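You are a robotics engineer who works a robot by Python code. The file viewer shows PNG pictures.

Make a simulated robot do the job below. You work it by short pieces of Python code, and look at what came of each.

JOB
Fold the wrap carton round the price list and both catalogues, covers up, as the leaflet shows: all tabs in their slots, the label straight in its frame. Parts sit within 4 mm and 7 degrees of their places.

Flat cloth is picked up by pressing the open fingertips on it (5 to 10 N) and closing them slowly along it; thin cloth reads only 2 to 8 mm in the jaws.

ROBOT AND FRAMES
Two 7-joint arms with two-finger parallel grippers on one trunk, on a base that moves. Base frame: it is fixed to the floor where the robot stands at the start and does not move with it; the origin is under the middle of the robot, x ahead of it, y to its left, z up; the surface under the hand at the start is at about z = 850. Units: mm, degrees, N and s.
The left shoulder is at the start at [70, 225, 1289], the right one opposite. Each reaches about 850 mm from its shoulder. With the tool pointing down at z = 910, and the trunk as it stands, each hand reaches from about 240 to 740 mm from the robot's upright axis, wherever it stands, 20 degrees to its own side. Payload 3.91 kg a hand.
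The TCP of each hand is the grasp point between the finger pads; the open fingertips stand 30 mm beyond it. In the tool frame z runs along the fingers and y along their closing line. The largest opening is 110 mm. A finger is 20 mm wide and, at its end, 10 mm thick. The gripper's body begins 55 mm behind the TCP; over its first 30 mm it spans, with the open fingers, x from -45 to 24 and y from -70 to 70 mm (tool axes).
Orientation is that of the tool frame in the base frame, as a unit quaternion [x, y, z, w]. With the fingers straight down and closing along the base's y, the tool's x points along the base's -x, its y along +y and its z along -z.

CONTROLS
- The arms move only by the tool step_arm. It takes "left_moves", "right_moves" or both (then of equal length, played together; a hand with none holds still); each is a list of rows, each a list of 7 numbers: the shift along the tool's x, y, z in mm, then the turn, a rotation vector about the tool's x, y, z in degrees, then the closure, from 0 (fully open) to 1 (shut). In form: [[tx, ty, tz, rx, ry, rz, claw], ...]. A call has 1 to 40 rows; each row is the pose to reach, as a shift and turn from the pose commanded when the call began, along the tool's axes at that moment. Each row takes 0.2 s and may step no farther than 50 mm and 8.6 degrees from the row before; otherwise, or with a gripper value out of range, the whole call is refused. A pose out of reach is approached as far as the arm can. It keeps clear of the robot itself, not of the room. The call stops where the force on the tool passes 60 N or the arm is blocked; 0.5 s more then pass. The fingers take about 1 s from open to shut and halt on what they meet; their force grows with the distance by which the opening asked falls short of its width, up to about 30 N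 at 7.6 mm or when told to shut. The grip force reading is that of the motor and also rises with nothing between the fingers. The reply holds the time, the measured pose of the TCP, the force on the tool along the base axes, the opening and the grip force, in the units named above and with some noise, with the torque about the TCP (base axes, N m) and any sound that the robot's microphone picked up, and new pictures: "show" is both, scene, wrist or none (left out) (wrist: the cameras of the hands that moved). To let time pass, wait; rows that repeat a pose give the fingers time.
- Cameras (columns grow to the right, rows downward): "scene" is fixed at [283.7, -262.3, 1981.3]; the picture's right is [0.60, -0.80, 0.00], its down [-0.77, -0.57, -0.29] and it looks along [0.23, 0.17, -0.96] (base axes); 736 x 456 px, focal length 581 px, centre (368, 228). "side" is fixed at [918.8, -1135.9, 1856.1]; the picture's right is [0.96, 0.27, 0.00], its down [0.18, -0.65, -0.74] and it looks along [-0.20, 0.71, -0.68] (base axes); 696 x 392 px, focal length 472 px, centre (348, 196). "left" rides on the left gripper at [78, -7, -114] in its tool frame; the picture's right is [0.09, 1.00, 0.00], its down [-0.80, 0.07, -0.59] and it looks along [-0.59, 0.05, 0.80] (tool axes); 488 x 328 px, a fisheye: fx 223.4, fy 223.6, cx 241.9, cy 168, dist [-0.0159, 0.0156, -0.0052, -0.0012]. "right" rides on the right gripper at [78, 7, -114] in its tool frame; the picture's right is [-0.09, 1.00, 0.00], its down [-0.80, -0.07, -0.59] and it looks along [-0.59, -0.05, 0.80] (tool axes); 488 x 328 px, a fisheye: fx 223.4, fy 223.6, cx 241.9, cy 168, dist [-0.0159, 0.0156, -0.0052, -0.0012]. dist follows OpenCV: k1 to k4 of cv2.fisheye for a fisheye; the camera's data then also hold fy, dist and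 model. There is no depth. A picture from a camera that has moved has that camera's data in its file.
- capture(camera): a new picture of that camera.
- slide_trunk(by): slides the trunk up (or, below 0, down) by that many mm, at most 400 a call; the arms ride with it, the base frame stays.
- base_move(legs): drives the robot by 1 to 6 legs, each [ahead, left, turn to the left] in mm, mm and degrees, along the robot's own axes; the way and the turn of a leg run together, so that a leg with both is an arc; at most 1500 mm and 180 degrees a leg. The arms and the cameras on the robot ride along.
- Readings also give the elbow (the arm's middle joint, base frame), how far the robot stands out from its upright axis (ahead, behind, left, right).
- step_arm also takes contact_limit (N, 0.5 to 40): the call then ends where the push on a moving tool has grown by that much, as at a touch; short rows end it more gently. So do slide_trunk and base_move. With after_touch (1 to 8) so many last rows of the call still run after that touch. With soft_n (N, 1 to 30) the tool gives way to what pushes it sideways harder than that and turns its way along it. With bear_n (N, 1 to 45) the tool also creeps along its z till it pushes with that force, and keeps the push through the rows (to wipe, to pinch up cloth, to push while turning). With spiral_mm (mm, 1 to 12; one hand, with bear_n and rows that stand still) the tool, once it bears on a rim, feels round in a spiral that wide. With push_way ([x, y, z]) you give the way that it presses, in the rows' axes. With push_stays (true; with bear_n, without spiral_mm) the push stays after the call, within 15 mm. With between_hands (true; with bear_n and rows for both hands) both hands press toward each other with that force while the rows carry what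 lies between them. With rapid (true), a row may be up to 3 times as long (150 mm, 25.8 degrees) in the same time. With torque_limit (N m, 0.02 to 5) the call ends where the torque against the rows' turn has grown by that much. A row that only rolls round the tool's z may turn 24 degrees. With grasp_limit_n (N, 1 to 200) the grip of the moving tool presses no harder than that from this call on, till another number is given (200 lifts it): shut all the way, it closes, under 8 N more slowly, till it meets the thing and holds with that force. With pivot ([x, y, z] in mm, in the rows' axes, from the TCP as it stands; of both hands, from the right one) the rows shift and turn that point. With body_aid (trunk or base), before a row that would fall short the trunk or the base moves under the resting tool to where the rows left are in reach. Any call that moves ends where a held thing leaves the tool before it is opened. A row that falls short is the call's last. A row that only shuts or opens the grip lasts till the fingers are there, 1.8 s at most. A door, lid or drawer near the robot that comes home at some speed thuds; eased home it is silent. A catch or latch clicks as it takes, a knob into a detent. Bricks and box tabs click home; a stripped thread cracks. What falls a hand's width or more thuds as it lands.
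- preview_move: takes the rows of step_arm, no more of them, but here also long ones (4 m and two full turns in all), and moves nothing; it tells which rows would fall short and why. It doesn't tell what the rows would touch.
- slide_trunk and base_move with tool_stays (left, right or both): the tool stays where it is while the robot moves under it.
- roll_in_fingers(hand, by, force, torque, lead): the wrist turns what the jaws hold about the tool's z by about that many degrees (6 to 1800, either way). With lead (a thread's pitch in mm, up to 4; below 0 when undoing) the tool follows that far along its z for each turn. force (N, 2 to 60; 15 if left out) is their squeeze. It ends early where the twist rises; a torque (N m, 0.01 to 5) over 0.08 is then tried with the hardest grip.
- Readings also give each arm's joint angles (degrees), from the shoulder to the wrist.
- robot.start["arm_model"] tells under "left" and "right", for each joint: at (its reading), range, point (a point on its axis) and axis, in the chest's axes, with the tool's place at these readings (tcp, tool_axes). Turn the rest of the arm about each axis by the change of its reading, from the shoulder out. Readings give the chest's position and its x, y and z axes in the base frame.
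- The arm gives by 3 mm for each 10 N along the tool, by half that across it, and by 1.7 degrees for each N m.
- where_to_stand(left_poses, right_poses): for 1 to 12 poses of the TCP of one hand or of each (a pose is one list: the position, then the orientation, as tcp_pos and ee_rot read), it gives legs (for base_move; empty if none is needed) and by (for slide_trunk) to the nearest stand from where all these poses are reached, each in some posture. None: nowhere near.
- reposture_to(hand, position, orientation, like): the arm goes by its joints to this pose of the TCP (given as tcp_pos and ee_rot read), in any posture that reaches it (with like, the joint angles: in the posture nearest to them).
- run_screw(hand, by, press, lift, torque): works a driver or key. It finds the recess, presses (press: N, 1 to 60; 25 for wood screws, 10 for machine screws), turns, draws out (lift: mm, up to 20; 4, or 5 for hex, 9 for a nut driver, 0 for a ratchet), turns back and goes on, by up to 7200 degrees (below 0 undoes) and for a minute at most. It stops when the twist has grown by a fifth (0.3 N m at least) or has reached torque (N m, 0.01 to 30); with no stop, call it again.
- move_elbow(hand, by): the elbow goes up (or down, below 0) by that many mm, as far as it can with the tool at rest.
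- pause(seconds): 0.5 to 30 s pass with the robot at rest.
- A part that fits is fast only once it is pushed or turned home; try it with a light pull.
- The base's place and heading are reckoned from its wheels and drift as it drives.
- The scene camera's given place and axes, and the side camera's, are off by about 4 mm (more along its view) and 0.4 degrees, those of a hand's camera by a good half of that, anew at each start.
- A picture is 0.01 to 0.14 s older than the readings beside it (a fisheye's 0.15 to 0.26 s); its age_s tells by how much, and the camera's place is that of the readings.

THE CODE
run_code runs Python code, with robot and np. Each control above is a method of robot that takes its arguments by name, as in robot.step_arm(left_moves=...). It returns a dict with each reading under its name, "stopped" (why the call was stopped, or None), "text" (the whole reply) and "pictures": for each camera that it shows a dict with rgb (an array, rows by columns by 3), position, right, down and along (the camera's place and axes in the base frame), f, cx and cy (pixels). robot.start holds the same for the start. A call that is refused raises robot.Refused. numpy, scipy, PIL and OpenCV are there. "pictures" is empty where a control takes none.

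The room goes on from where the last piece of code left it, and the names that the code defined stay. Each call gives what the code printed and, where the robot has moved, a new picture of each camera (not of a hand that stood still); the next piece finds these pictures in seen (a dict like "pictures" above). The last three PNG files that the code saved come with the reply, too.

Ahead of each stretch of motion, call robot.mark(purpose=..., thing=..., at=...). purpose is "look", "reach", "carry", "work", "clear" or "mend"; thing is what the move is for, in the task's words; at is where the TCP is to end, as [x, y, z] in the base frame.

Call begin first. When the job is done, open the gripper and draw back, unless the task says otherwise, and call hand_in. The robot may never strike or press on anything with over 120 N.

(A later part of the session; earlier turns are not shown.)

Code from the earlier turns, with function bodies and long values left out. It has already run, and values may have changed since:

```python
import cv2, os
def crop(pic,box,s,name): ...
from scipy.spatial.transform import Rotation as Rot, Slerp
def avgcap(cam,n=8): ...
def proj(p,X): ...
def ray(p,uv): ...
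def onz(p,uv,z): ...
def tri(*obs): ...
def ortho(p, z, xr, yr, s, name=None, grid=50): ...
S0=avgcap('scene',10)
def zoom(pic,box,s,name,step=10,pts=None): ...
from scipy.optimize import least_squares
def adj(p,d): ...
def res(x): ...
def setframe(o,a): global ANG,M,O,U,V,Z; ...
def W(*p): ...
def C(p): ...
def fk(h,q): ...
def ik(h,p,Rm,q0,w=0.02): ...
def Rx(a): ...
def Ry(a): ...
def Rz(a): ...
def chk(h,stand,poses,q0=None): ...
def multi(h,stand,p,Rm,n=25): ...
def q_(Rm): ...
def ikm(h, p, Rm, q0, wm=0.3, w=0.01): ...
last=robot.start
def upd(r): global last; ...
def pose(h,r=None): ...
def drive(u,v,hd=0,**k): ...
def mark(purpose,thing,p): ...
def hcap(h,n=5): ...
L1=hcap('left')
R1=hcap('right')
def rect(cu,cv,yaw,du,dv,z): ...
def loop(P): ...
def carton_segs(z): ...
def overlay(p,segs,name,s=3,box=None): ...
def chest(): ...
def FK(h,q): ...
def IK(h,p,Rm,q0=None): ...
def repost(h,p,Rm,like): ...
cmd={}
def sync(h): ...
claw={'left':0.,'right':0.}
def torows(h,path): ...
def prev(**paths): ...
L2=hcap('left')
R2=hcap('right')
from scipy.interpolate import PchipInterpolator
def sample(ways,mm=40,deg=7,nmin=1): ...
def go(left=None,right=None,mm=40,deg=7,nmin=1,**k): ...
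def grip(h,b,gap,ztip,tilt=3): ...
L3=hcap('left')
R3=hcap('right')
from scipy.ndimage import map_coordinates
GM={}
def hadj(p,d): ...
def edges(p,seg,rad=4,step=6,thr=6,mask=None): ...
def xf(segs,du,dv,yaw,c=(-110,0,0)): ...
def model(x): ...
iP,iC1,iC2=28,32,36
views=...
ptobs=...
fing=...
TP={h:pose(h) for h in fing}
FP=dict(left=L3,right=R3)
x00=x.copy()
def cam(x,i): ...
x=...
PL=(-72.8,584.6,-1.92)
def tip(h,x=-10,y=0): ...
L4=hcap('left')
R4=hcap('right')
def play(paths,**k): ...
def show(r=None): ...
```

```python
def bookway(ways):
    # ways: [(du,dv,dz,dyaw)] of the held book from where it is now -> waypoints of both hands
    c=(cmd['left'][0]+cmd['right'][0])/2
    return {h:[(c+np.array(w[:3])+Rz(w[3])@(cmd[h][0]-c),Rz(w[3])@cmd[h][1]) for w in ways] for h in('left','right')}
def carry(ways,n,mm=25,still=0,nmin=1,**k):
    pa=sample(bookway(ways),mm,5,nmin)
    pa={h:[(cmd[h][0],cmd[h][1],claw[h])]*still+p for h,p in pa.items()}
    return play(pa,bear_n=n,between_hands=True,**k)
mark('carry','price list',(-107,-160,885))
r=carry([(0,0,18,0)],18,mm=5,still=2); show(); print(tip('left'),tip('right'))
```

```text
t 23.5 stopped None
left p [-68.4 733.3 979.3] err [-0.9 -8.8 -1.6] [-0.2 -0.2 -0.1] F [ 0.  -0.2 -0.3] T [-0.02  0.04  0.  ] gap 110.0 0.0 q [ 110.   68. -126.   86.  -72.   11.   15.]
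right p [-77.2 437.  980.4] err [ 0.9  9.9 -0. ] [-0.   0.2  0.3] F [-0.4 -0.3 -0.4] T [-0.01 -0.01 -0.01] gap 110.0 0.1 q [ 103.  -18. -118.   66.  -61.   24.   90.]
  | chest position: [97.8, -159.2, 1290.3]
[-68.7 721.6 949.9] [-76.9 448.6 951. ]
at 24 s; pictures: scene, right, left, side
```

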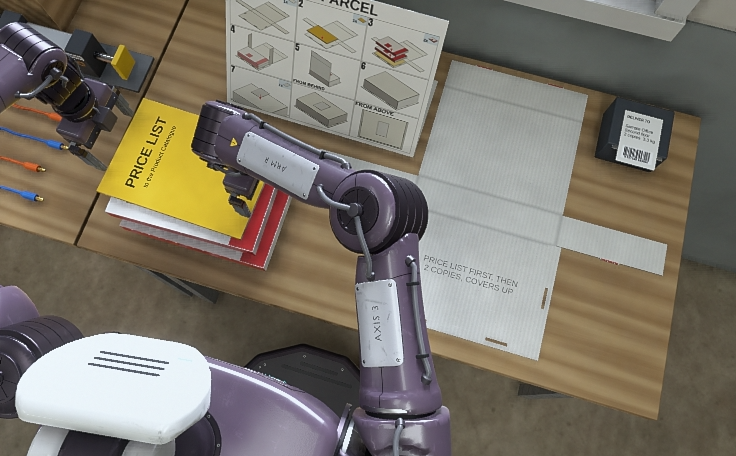

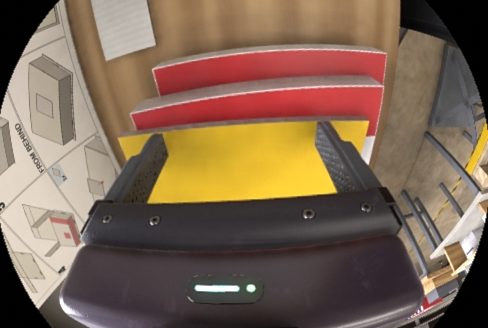

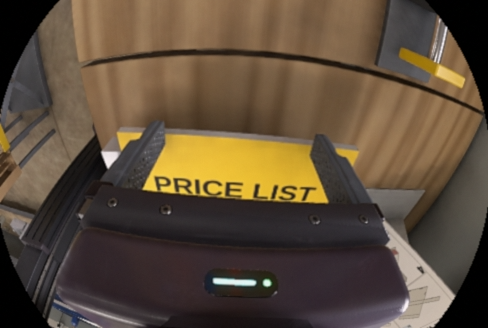

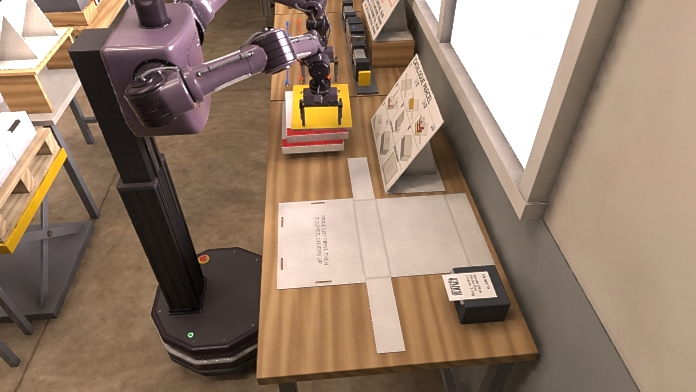

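```python
print(last['text'])
L5=hcap('left');R5=hcap('right')
# refit the hand cameras with the touched height, without the finger corners' depth
views=views[:6]+[(L4,[iP+2]),(R4,[7,8,9,iP])]
ptobs2=ptobs+[(6,(109.4,149.8),(iP+2,1)),(6,(360.2,168.6),(iP+2,0)),(7,(371.2,154.4),(iP,0)),(7,(115.6,170.6),(iP,1)),(7,(125.2,141),(iC1,1)),(7,(391,111.6),(iC1,0))]
x=np.r_[x[:66],np.zeros(12)]
for it,rad in enumerate((4,2.5)):
    sg=model(x); E=[]
    for i,(p,ids) in enumerate(views):
        for j in ids:
            e=edges(cam(x,i),sg[j],rad)
            if e: E.append((i,j,np.array([a[0] for a in e]),np.array([a[1] for a in e]),np.array([a[2] for a in e])))
    def f(x):
        sg=model(x); cs=[cam(x,i) for i in range(len(views))]; r=[]
        for i,j,t,q,n in E:
            a,b=sg[j]; r.append(((proj(cs[i],W(a+(b-a)*t[:,None]))-q)*n).sum(1)/.7)
        for i,uv,(j,k) in ptobs2: r.append((proj(cs[i],W(sg[j][k]))-uv)/.5)
        for h in fing:
            c=hadj(FP[h],x[18:24] if h=='left' else x[24:30])
            r.append(np.mean([proj(c,W(TP[h][0]+TP[h][1]@np.array(a)))-b for a,b in fing[h]],0)/[.4,2])
        r.append(x[18:30]/np.tile([2,2,2,.3,.3,.3],2)); r.append(x[30:]/np.tile([.4,.4,.4,.08,.08,.08],len(views))); r.append((x[16:18]-x00[16:18])/1); r.append((x[:16]-x00[:16])/10); r.append([(x[11]-930.8)/.1])
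        return np.concatenate(r)
    s=least_squares(f,x,loss='soft_l1'); x=s.x
with np.printoptions(precision=2): print(np.median(abs(s.fun)),x[:18],'\n',x[18:30],'\n',x[30:].reshape(-1,6))
HE=dict(left=x[18:24].copy(),right=x[24:30].copy()); xfit=x.copy()
def he(p): return hadj(p,HE[p['hand']])
def fit(fn,x0,vs,rads=(5,3,2.5),sig=None,**k):
    x=np.array(x0,float); x0=x.copy(); sig=np.full(len(x),20.) if sig is None else np.array(sig,float)
    for rad in rads:
        sg=fn(x); E=[]
        for p,ids in vs:
            for j in ids:
                e=edges(p,sg[j],rad,**k)
                if e: E.append((p,j,np.array([a[0] for a in e]),np.array([a[1] for a in e]),np.array([a[2] for a in e])))
        def f(x):
            sg=fn(x); return np.concatenate([((proj(p,W(sg[j][0]+(sg[j][1]-sg[j][0])*t[:,None]))-q)*n).sum(1)/.4 for p,j,t,q,n in E]+[(x-x0)/sig])
        s=least_squares(f,x,loss='cauchy'); x=s.x
    return x,float(np.median(abs(s.fun)))*.4,len(s.fun)
b,e,n=fit(lambda x:loop(rect(x[0],x[1],x[2],210,297,x[3])),[-72.5,582,-1.9,940],[(he(L5),[1,2,3]),(he(R5),[0,1,3])],step=3)
print(b.round(2).tolist(),e,n)
overlay(he(L5),loop(rect(*b[:3],210,297,b[3])),'a.png',5,(90,90,400,210));overlay(he(R5),loop(rect(*b[:3],210,297,b[3]))+model(xfit)[32:],'b.png',5,(90,30,400,210))
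```

```text
time_s: 23.5
left_tcp_pos: [380.0, 422.8, 979.3]
left_ee_rot: [0.584, 0.811, -0.015, 0.024]
left_force: [0.1, -0.2, -0.3]
left_wrist_torque: [-0.03, 0.03, 0.0]
left_finger_gap: 110.0
left_grasp_force: 0.0
left_joint angles: [110.4, 67.8, -126.0, 86.3, -72.3, 11.4, 15.3]
left_elbow: [99.2, 371.1, 1322.3]
right_tcp_pos: [475.7, 142.3, 980.4]
right_ee_rot: [0.813, -0.581, -0.022, -0.014]
right_force: [-0.3, -0.4, -0.4]
right_wrist_torque: [-0.01, -0.01, -0.01]
right_finger_gap: 110.0
right_grasp_force: 0.1
right_joint angles: [103.2, -17.9, -118.3, 66.2, -61.3, 24.2, 89.6]
right_elbow: [458.1, -151.9, 1344.7]
left joints allow a turn about the tool's z of: [190.0, -160.0]
right joints allow a turn about the tool's z of: [100.0, -30.0]
trunk travel left (down, up): [-785.0, 155.0]
robot x, y, heading: [91.5, -164.0, 20.8]
stands out: [545.0, 265.0, 568.0, 291.0]
chest position: [97.8, -159.2, 1290.3]
chest axes: [[0.9355, 0.3534, -0.0042], [-0.3534, 0.9355, -0.0028], [0.0029, 0.0041, 1.0]]
0.14508050863150712 [   2.66   -0.77    0.01  853.91  -72.54  585.22   -1.97  939.95  -96.77  557.51    1.03  930.8  -112.5   532.13   -0.09  904.02  210.64  298.11] 
 [ 3.14 -0.6  -0.11 -0.17 -0.07 -0.26  3.26 -0.7   3.93  0.28 -0.18 -0.3 ] 
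 [[-0.23  0.12 -0.72 -0.   -0.02 -0.02]
 [-0.22  0.47  0.17 -0.09 -0.06  0.01]
 [ 0.04 -1.8   0.25  0.06  0.    0.02]
 [ 0.29 -0.12 -0.05 -0.01  0.1   0.  ]
 [-0.53  0.08  1.25 -0.03 -0.04 -0.12]
 [ 0.3   0.    0.06  0.01  0.02  0.05]
 [ 0.36  0.03 -0.02 -0.    0.05 -0.02]
 [ 0.02 -0.   -0.5   0.06 -0.05  0.01]]
[-73.42, 581.63, -2.15, 940.36] 0.1473924073108849 135
at 24 s; pictures: a.png, b.png
```

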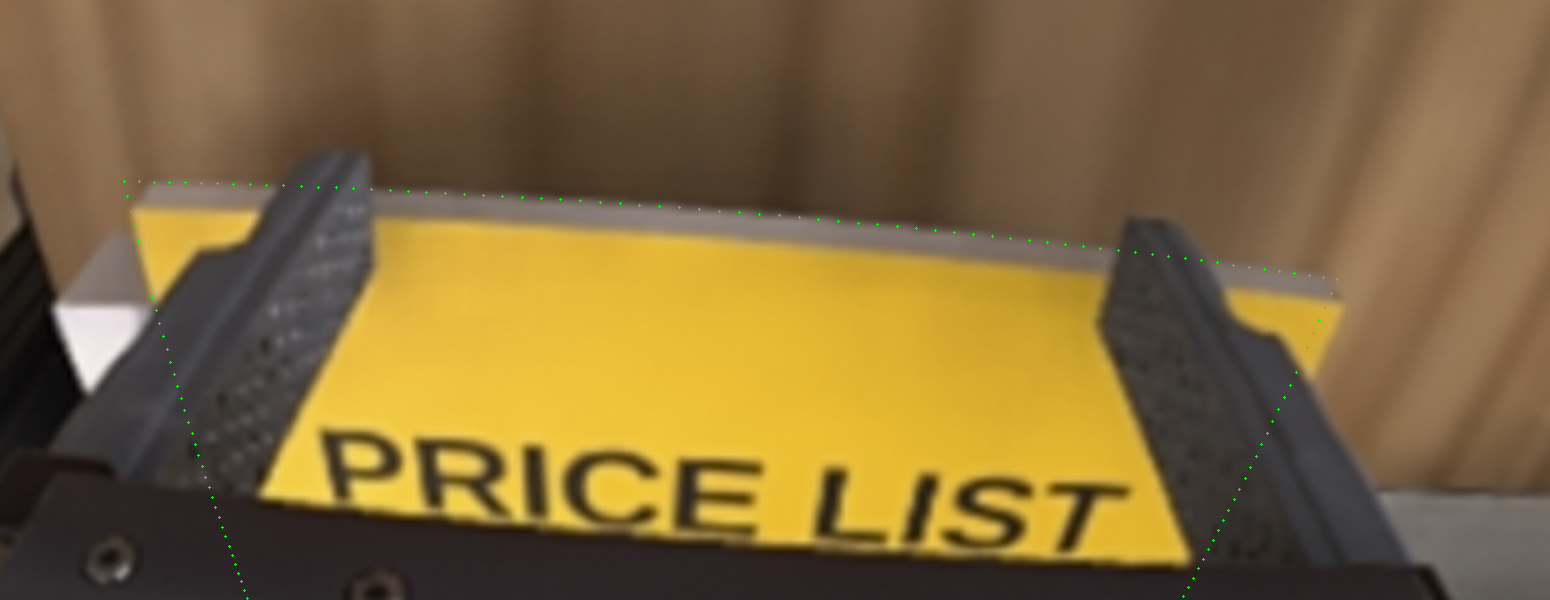

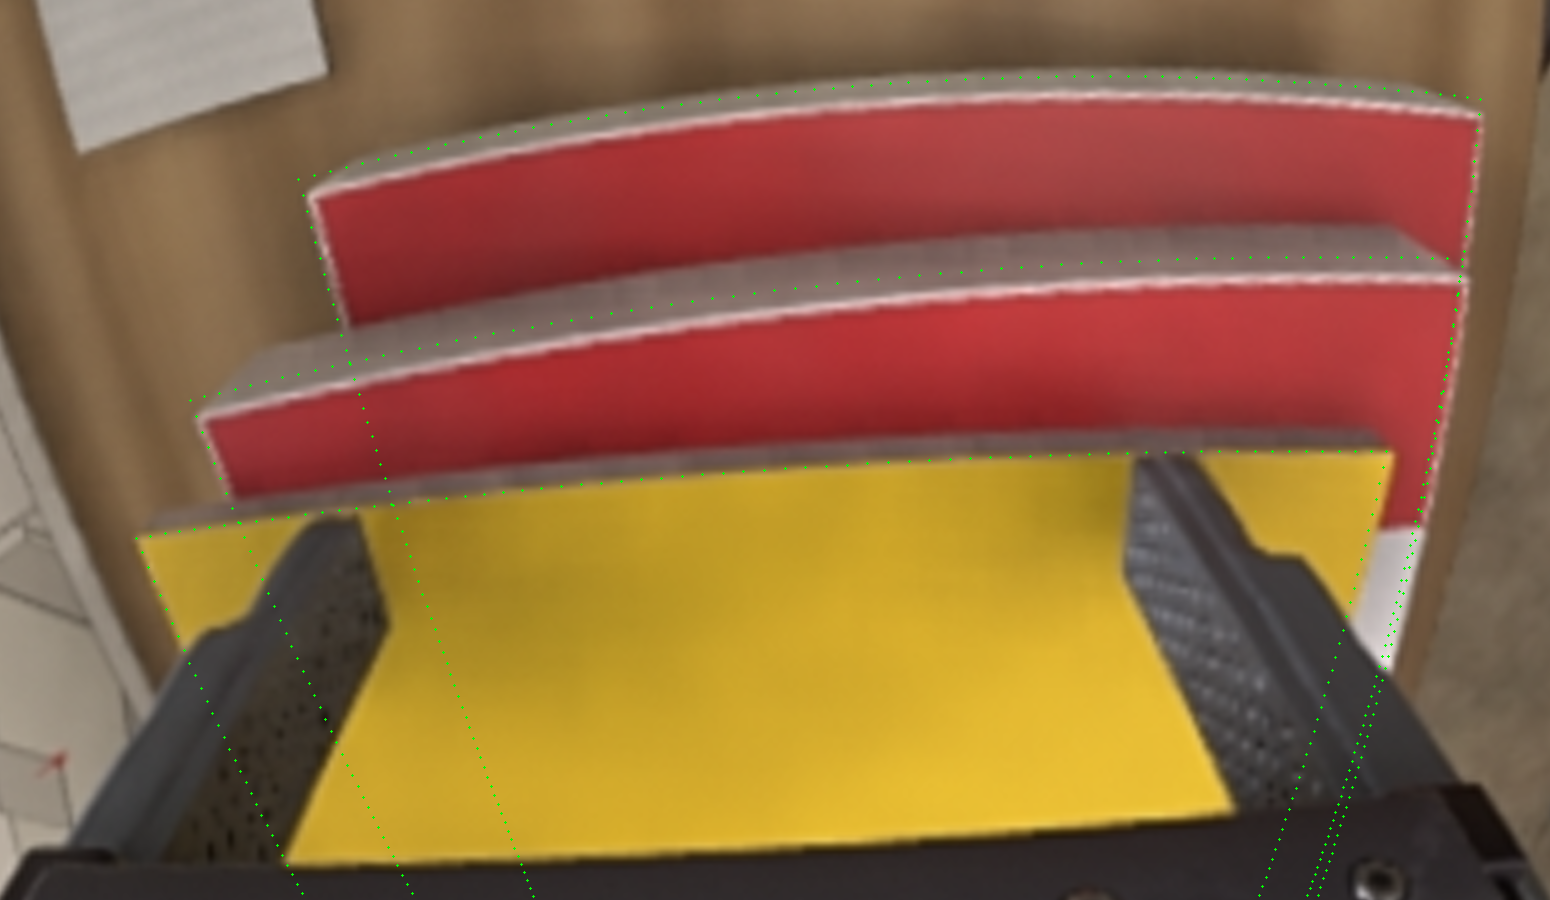

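```python
S1=avgcap('scene',6)
zoom(np.clip(128+2*(S1['rgb'].astype(int)-S0['rgb']),0,255).astype(np.uint8),(80,90,320,280),5,'a.png')
r=robot.capture(camera='right'); print(r['text'])
L6=hcap('left');R6=hcap('right')
for p in(R5,R6,L5,L6): print(C(p['position']),p['age_s'])
for h,o in(('right',7),('left',-7)): print(pose(h)[0]+pose(h)[1]@[78,o,-114])
overlay(he(R6),model(xfit),'b.png',4,(80,0,400,210));overlay(he(L6),model(xfit)[28:],'c.png',4,(80,60,400,210))
```

```text
taken
[ -87.5  353.6 1091.9] 0.187
[ -87.5  353.6 1091.9] 0.187
[ -71.8  818.1 1089.4] 0.214
[ -71.8  818.1 1089.4] 0.214
[ -86.2  353.4 1090.2]
[ -72.8  817.8 1088.7]
at 24 s; pictures: a.png, b.png, c.png
```

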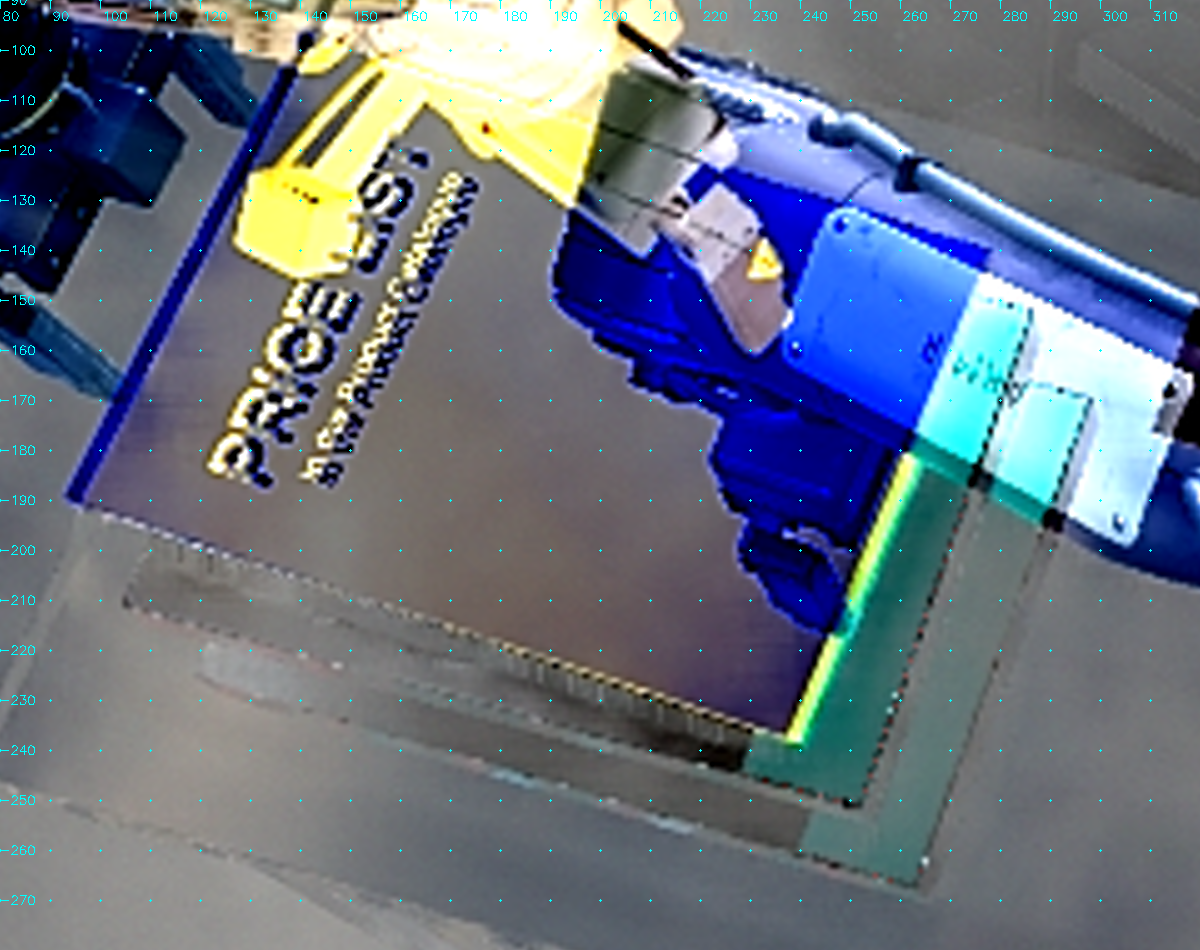

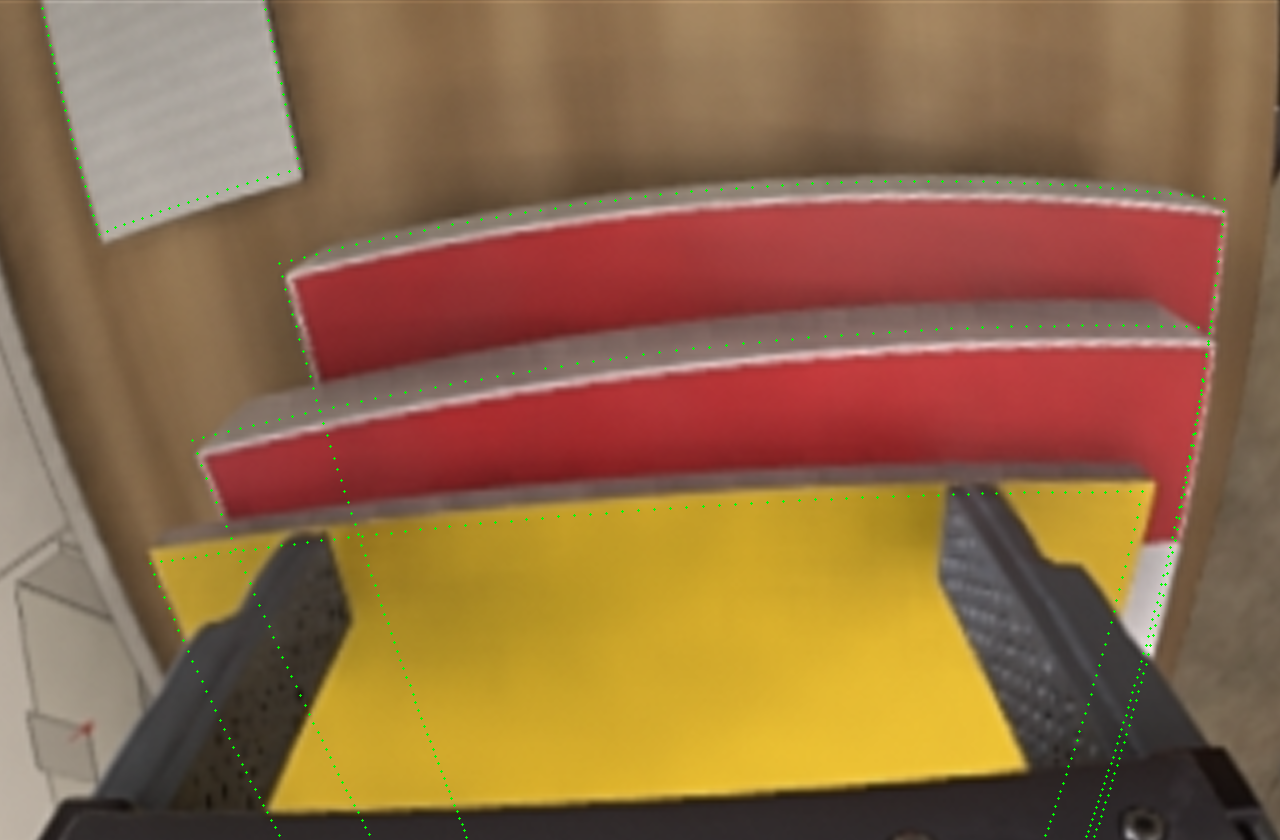

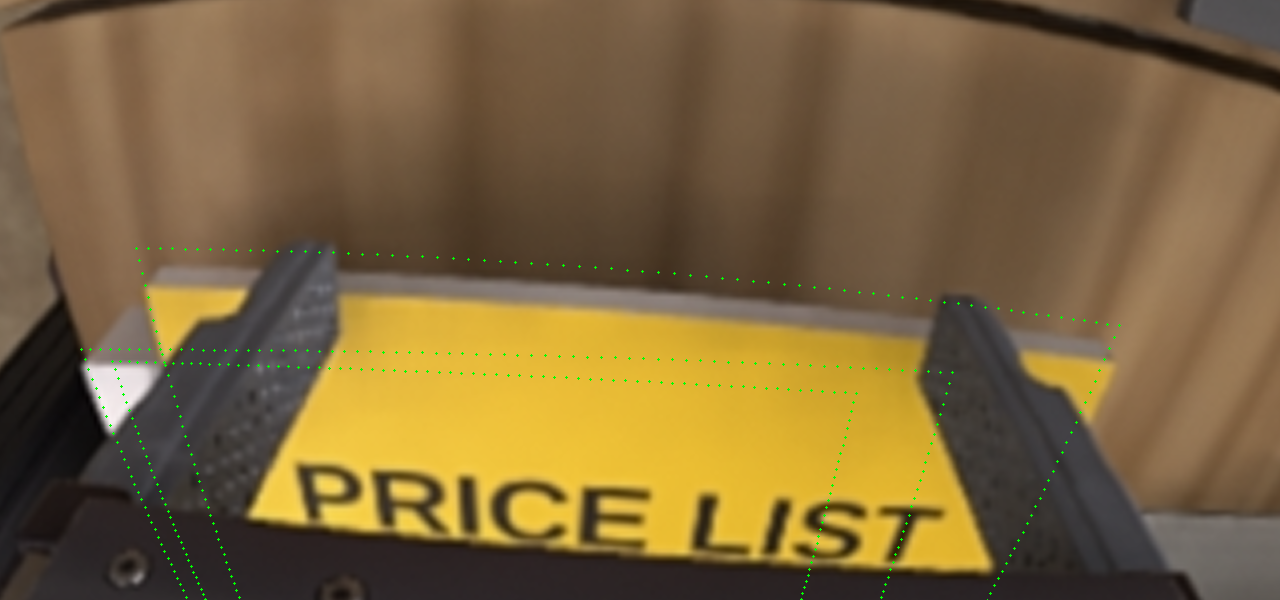

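```python
def resync(h,off=(0,0,0)): cmd[h]=(pose(h)[0]-np.array(off),cmd[h][1])
resync('left',(0,1,-1)); resync('right',(.4,0,-.3))
PL=(-73.0,579.8,-2.1)
mark('mend','price list',grip('right',PL,-2,934)[0])
r=go(left=[grip('left',PL,5,948),grip('left',PL,5,935.5)],right=[grip('right',PL,5,948),grip('right',PL,5,935)],mm=7); show(); print(tip('left'),tip('right'))
r=go(left=[grip('left',PL,-6,935)],right=[grip('right',PL,-5,934.5)],nmin=4); show(); print(tip('left'),tip('right'))
```

```text
t 25.8 stopped None
left p [-68.8 747.6 964.6] err [-1.9  2.8 -0.3] [-0.2 -0.2  0.1] F [ 0.5 -0.2 -0.5] T [0.01 0.03 0.03] gap 110.0 0.0 q [ 108.   68. -126.   84.  -70.   12.   13.]
right p [-78.4 414.3 963.9] err [ 0.6 -0.5 -0.5] [-0.2  0.3 -0.2] F [-0.4 -0.7 -0.4] T [-0.02 -0.03  0.03] gap 110.0 0.0 q [ 102.  -14. -119.   71.  -60.   21.   90.]
  | chest position: [98.0, -159.2, 1290.3]
[-69.1 735.9 935.2] [-78.1 425.8 934.4]
t 26.9 stopped None
left p [-69.7 739.9 963.1] err [-2.3  6.1 -1.3] [ 0.4 -0.2  0.1] F [0.4 9.9 0. ] T [ 0.28  0.   -0.18] gap 110.0 0.0 q [ 108.   67. -126.   85.  -70.   10.   15.]
right p [-78.1 419.7 964.3] err [ 0.6 -5.2  0.4] [-1.   0.2 -0. ] F [ 0.2 -9.2 -0.3] T [-0.29 -0.02  0.14] gap 110.0 0.1 q [ 101.  -16. -119.   68.  -61.   21.   90.]
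  | chest position: [97.7, -158.9, 1290.3]
[-70.  728.5 933.6] [-77.8 430.7 934.7]
at 27 s; pictures: scene, right, left, side
```

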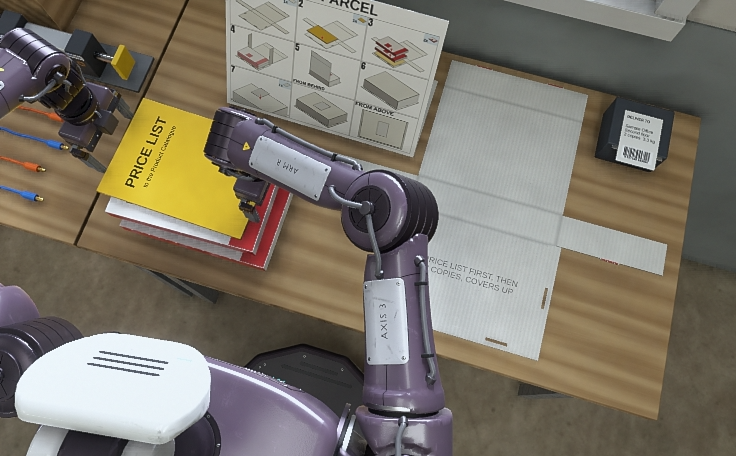

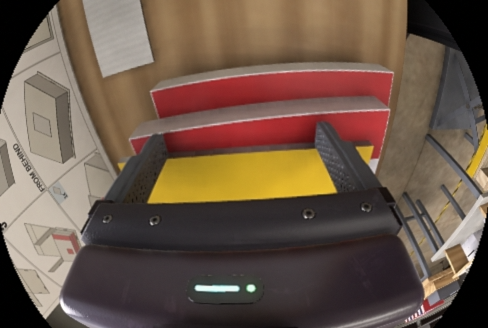

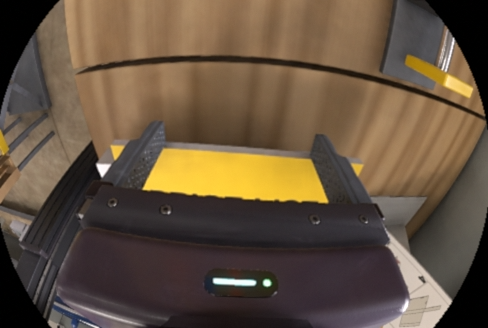

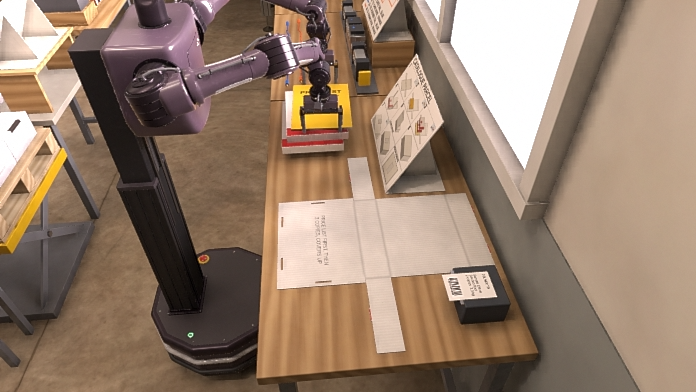

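```python
r=go(left=[grip('left',PL,-11,935.5)],right=[grip('right',PL,-10,933.5)],nmin=3); show(); print(tip('left'),tip('right'))
mark('carry','price list',(-107,-160,885))
r=go(**bookway([(0,0,5,0)]),nmin=3); show(); print(tip('left'),tip('right'))
L6=hcap('left');R6=hcap('right')
zoom(L6,(90,90,400,210),5,'a.png');zoom(R6,(90,90,400,210),5,'b.png')
```

```text
t 27.6 stopped None
left p [-69.3 738.2 965. ] err [-1.8  9.5  0.1] [1.5 0.  0.1] F [-0.5 21.2 -0.6] T [ 0.67 -0.04 -0.25] gap 110.0 0.0 q [ 108.   67. -126.   86.  -71.   10.   16.]
right p [-76.8 420.  962.4] err [ 1.7 -9.8 -0.5] [-1.8  0.1 -0. ] F [ -0.9 -21.5   0.2] T [-0.65  0.04  0.33] gap 110.0 0.0 q [ 101.  -17. -119.   67.  -62.   22.   89.]
  | chest position: [97.8, -158.9, 1290.3]
[-69.7 727.5 935.3] [-76.4 430.7 932.6]
t 28.6 stopped None
left p [-68.4 737.7 968.3] err [-0.8  8.9 -1.6] [ 1.5  0.  -0. ] F [-0.5 18.9 -1.8] T [ 0.59 -0.04 -0.29] gap 110.0 0.0 q [ 108.   67. -126.   86.  -72.   10.   16.]
right p [-76.9 420.4 965.6] err [ 1.6 -9.5 -2.3] [-2.   0.2 -0. ] F [ -0.5 -19.1  -2.7] T [-0.6   0.08  0.25] gap 110.0 0.1 q [ 102.  -17. -119.   67.  -62.   22.   89.]
  | chest position: [98.2, -158.8, 1290.2]
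[-68.8 726.9 938.6] [-76.6 430.9 935.8]
at 29 s; pictures: scene, left, side, a.png, b.png
```

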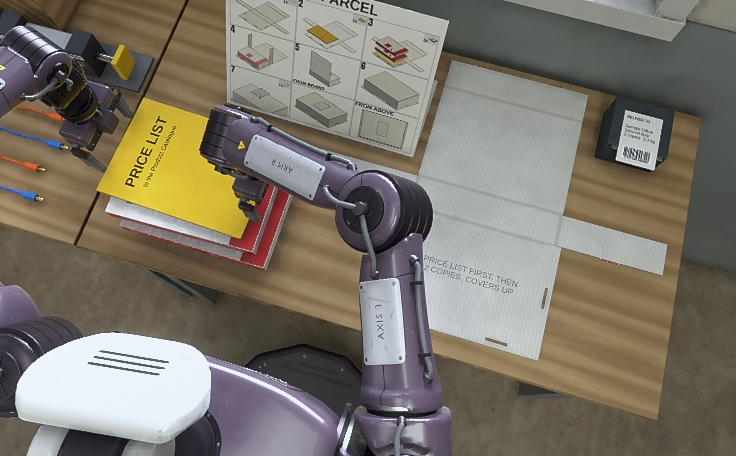

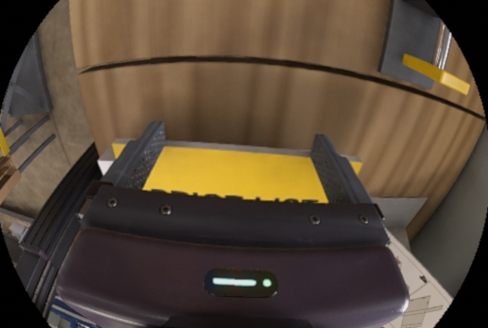

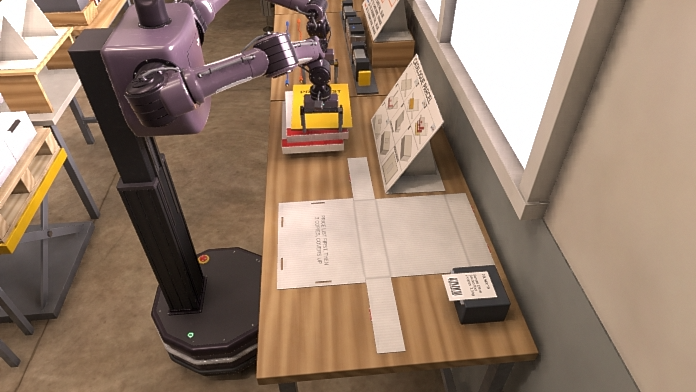

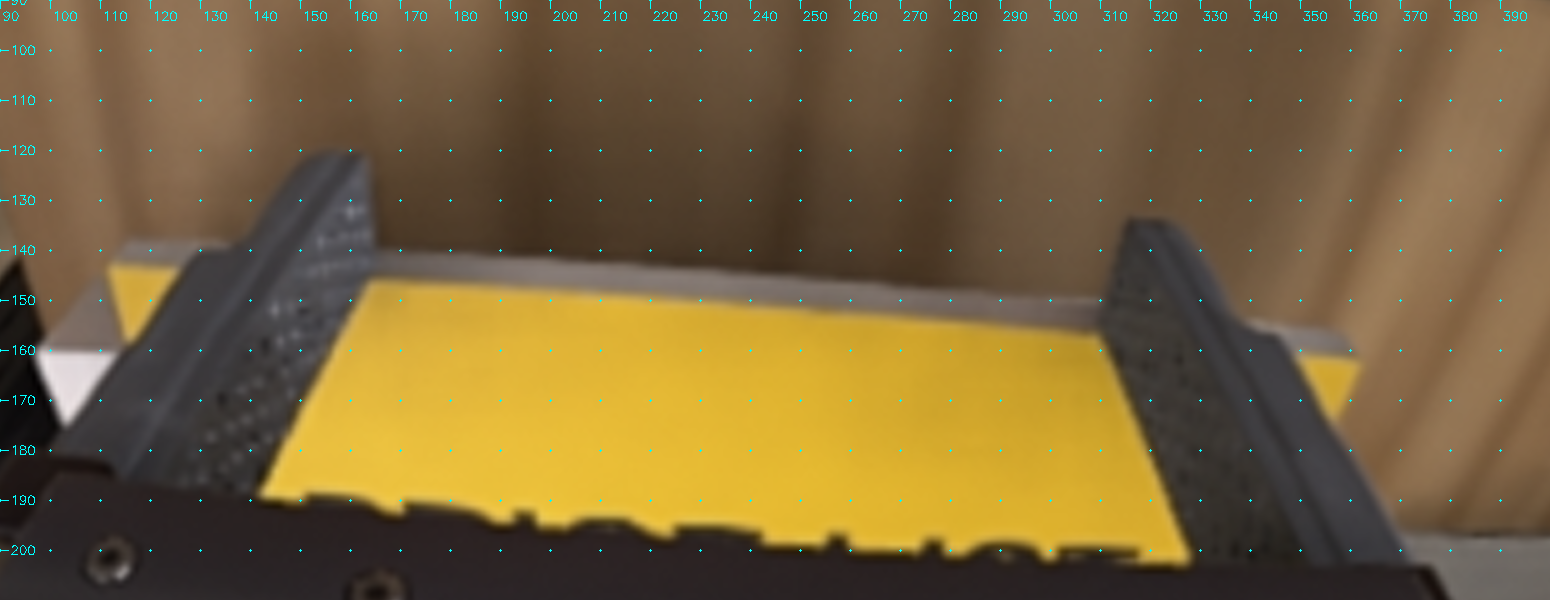

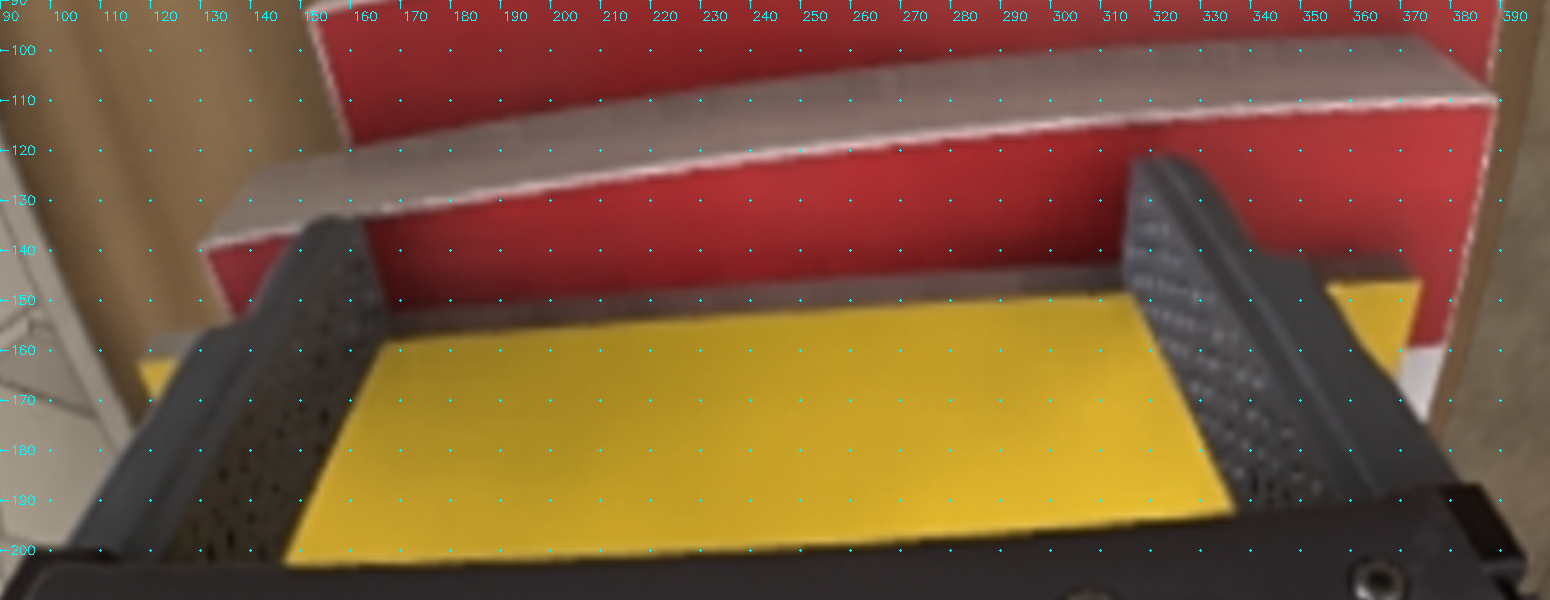

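```python
def edgerow(p,cols=(200,240,280),r0=135,r1=185):
    im=p['rgb'].astype(float); out=[]
    for c in cols:
        pr=im[r0:r1,c-3:c+4].mean(1); g=np.linalg.norm(np.diff(pr,axis=0),axis=1); i=np.argmax(g); w=g[i-1:i+2]
        out.append(round(float(r0+i+.5+(w[2]-w[0])/w.sum()),2))
    return out
print(edgerow(L6),edgerow(R6))
r=upd(robot.pause(seconds=2)); show(); print(tip('left'),tip('right'))
L7=hcap('left');R7=hcap('right'); print(edgerow(L7),edgerow(R7))
zoom(L7,(90,90,400,210),5,'a.png');zoom(R7,(90,90,400,210),5,'b.png')
```

```text
[141.63, 144.7, 154.35] [155.59, 152.71, 150.43]
t 30.6 stopped None
left p [-68.4 737.8 968.3] err [-0.9  9.  -1.6] [ 1.5  0.1 -0. ] F [ 1.5 20.7 -2.2] T [ 0.61 -0.03 -0.28] gap 110.0 0.1 q [ 108.   67. -126.   86.  -72.   10.   16.]
right p [-76.9 420.4 965.6] err [ 1.6 -9.5 -2.3] [-2.   0.2 -0. ] F [  0.1 -19.9  -2.6] T [-0.6   0.09  0.25] gap 110.0 0.0 q [ 102.  -17. -119.   67.  -62.   22.   89.]
  | chest position: [98.3, -158.7, 1290.3]
[-68.9 727.  938.6] [-76.6 430.9 935.8]
[141.57, 144.64, 154.32] [155.55, 152.69, 150.42]
at 31 s; pictures: scene, side, a.png, b.png
```

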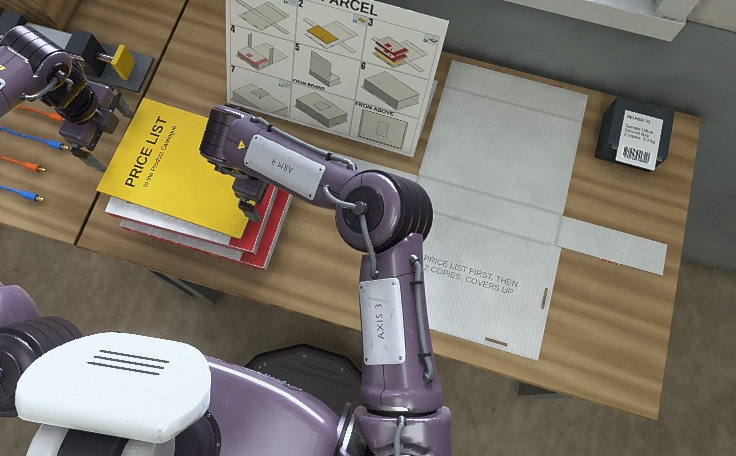

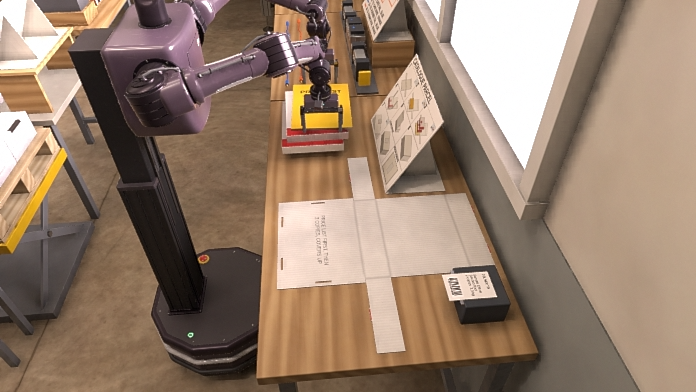

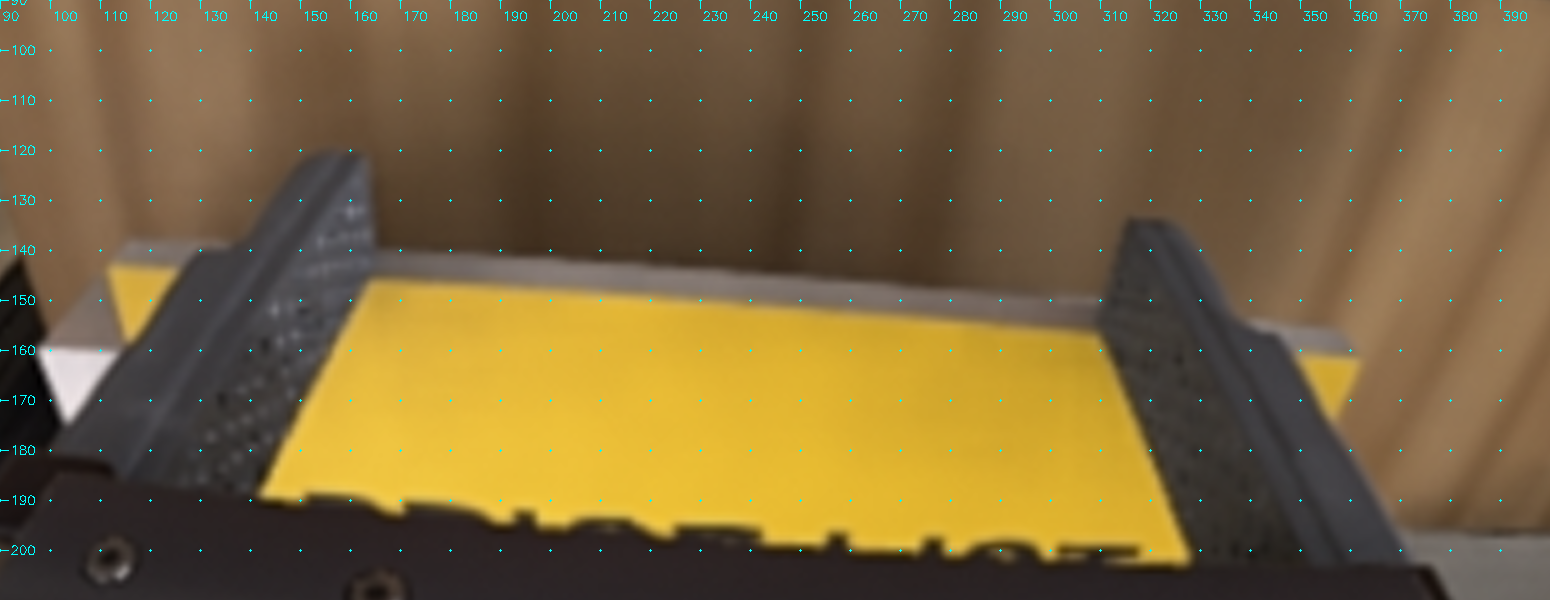

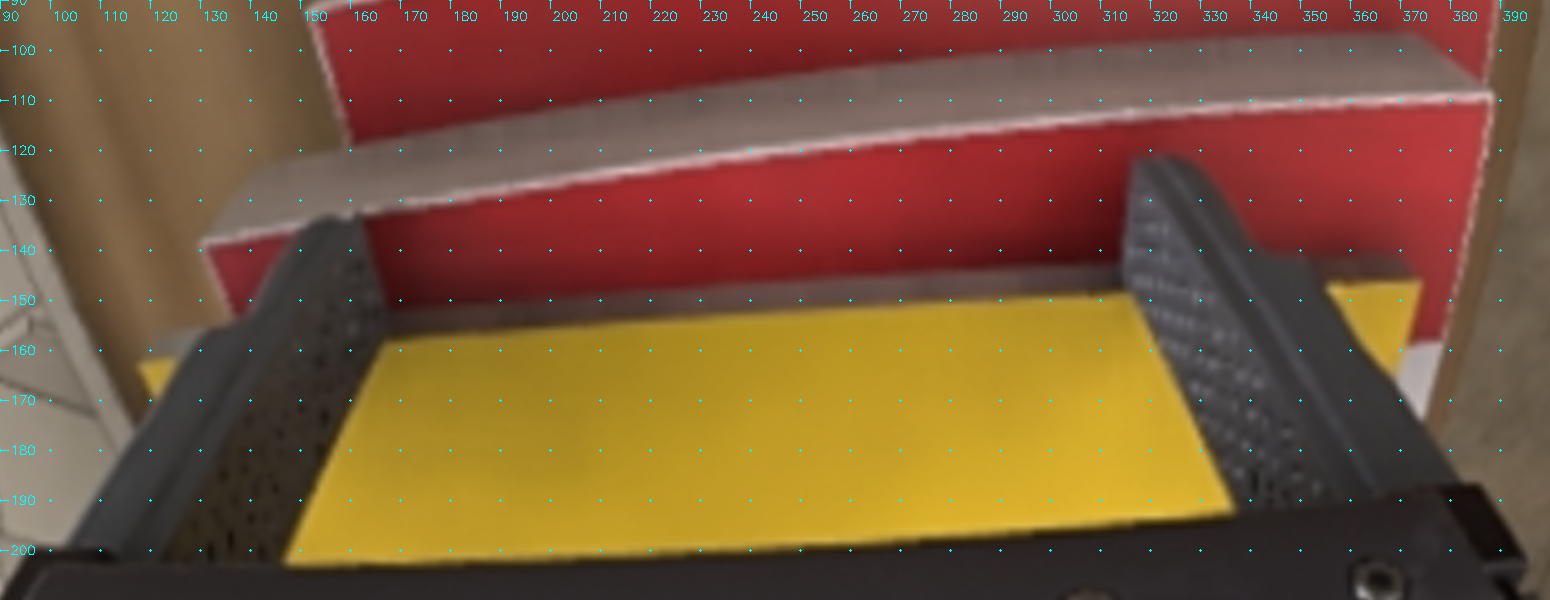

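```python
def ease(N,k):
    v=np.minimum(1,np.minimum(np.arange(N)+.6,np.arange(N)[::-1]+.6)/max(k,1e-6)); return np.r_[0,np.cumsum(v)]/v.sum(),v.sum()
def sample(ways,mm=40,deg=7,nmin=1,ramp=2):
    K={}
    for h,w in ways.items():
        c=claw[h]; k=[(cmd[h][0],cmd[h][1],c)]
        for x in w:
            c=x[2] if len(x)>2 else c
            k.append((np.array(x[0],float),x[1],c))
        K[h]=k
    n=len(next(iter(K.values()))); T=[0]
    for i in range(1,n):
        T.append(T[-1]+max(1e-3,*[max(np.linalg.norm(k[i][0]-k[i-1][0])/mm,np.degrees(Rot.from_matrix(k[i][1].T@k[i-1][1]).magnitude())/deg) for k in K.values()]))
    T=np.array(T); N=max(nmin,1)
    while ease(N,ramp)[1]<T[-1]: N+=1
    while True:
        ts=np.clip(ease(N,ramp)[0]*T[-1],0,T[-1]); out={}; ok=True
        for h,k in K.items():
            P=PchipInterpolator(T,np.array([x[0] for x in k]))(ts); Rs=Slerp(T,Rot.from_matrix([x[1] for x in k]))(ts).as_matrix(); cs=np.interp(ts,T,[x[2] for x in k])
            if np.linalg.norm(np.diff(P,axis=0),axis=1).max()>49: ok=False
            out[h]=list(zip(P[1:],Rs[1:],cs[1:]))
        if ok: return out
        N+=1
def bookfit(z0,Lp,Rp,g=None):
    g=(tip('left')+tip('right'))/2 if g is None else g; d=tip('left')-tip('right'); yaw=np.degrees(np.arctan2(-d[0],d[1]))
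    return fit(lambda x:loop(rect(x[0],x[1],x[2],210.5,297.6,x[3])),[g[0],g[1],yaw,z0],[(he(Lp),[1,2,3]),(he(Rp),[0,1,3])],rads=(3,2),step=2)
print(bookfit(942,L7,R7))
CO=np.array([2.66,-0.77]); c0=(tip('left')+tip('right'))/2; d=np.r_[CO+[-110,0]-c0[:2],0]
mark('carry','price list',(-107,-160,900))
r=go(**bookway([(0,-8,15,0),(d[0]*.7,-370,14,1.5),(d[0]*.95,d[1]+70,-25,2.0),(d[0],d[1],-66,2.0)]),mm=24); show(); print(tip('left'),tip('right'))
L8=hcap('left');R8=hcap('right'); print(edgerow(L8),edgerow(R8))
overlay(he(L8),model(xfit)[:28],'a.png',4,(60,40,430,210));overlay(he(R8),model(xfit)[:28],'b.png',4,(60,40,430,210))
```

```text
(array([-74. , 578.1,  -2.1, 941. ]), 0.19097069979851267, 137)
t 37.2 stopped None
left p [-106.5  150.4  904. ] err [0.9 1.3 0.1] [-0.1  0.1 -0.1] F [0.5 0.  0.3] T [ 0.    0.01 -0.03] gap 110.0 0.1 q [  87.  -13. -112.   68.  -66.    5.   82.]
right p [-108.2 -151.9  902.4] err [-0.3 -1.9  0.5] [ 0.1  0.  -0.1] F [-0.6 -0.4 -0.3] T [ 0.01 -0.03  0.01] gap 110.0 0.0 q [  98.   72. -124.   92.  -63.    4.   20.]
  | chest position: [101.0, -164.5, 1290.5]
[-106.5  138.8  874.6] [-108.2 -140.3  873. ]
[164.42, 166.56, 169.4] [167.33, 150.58, 168.15]
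at 37 s; pictures: scene, right, left, side, a.png, b.png
```

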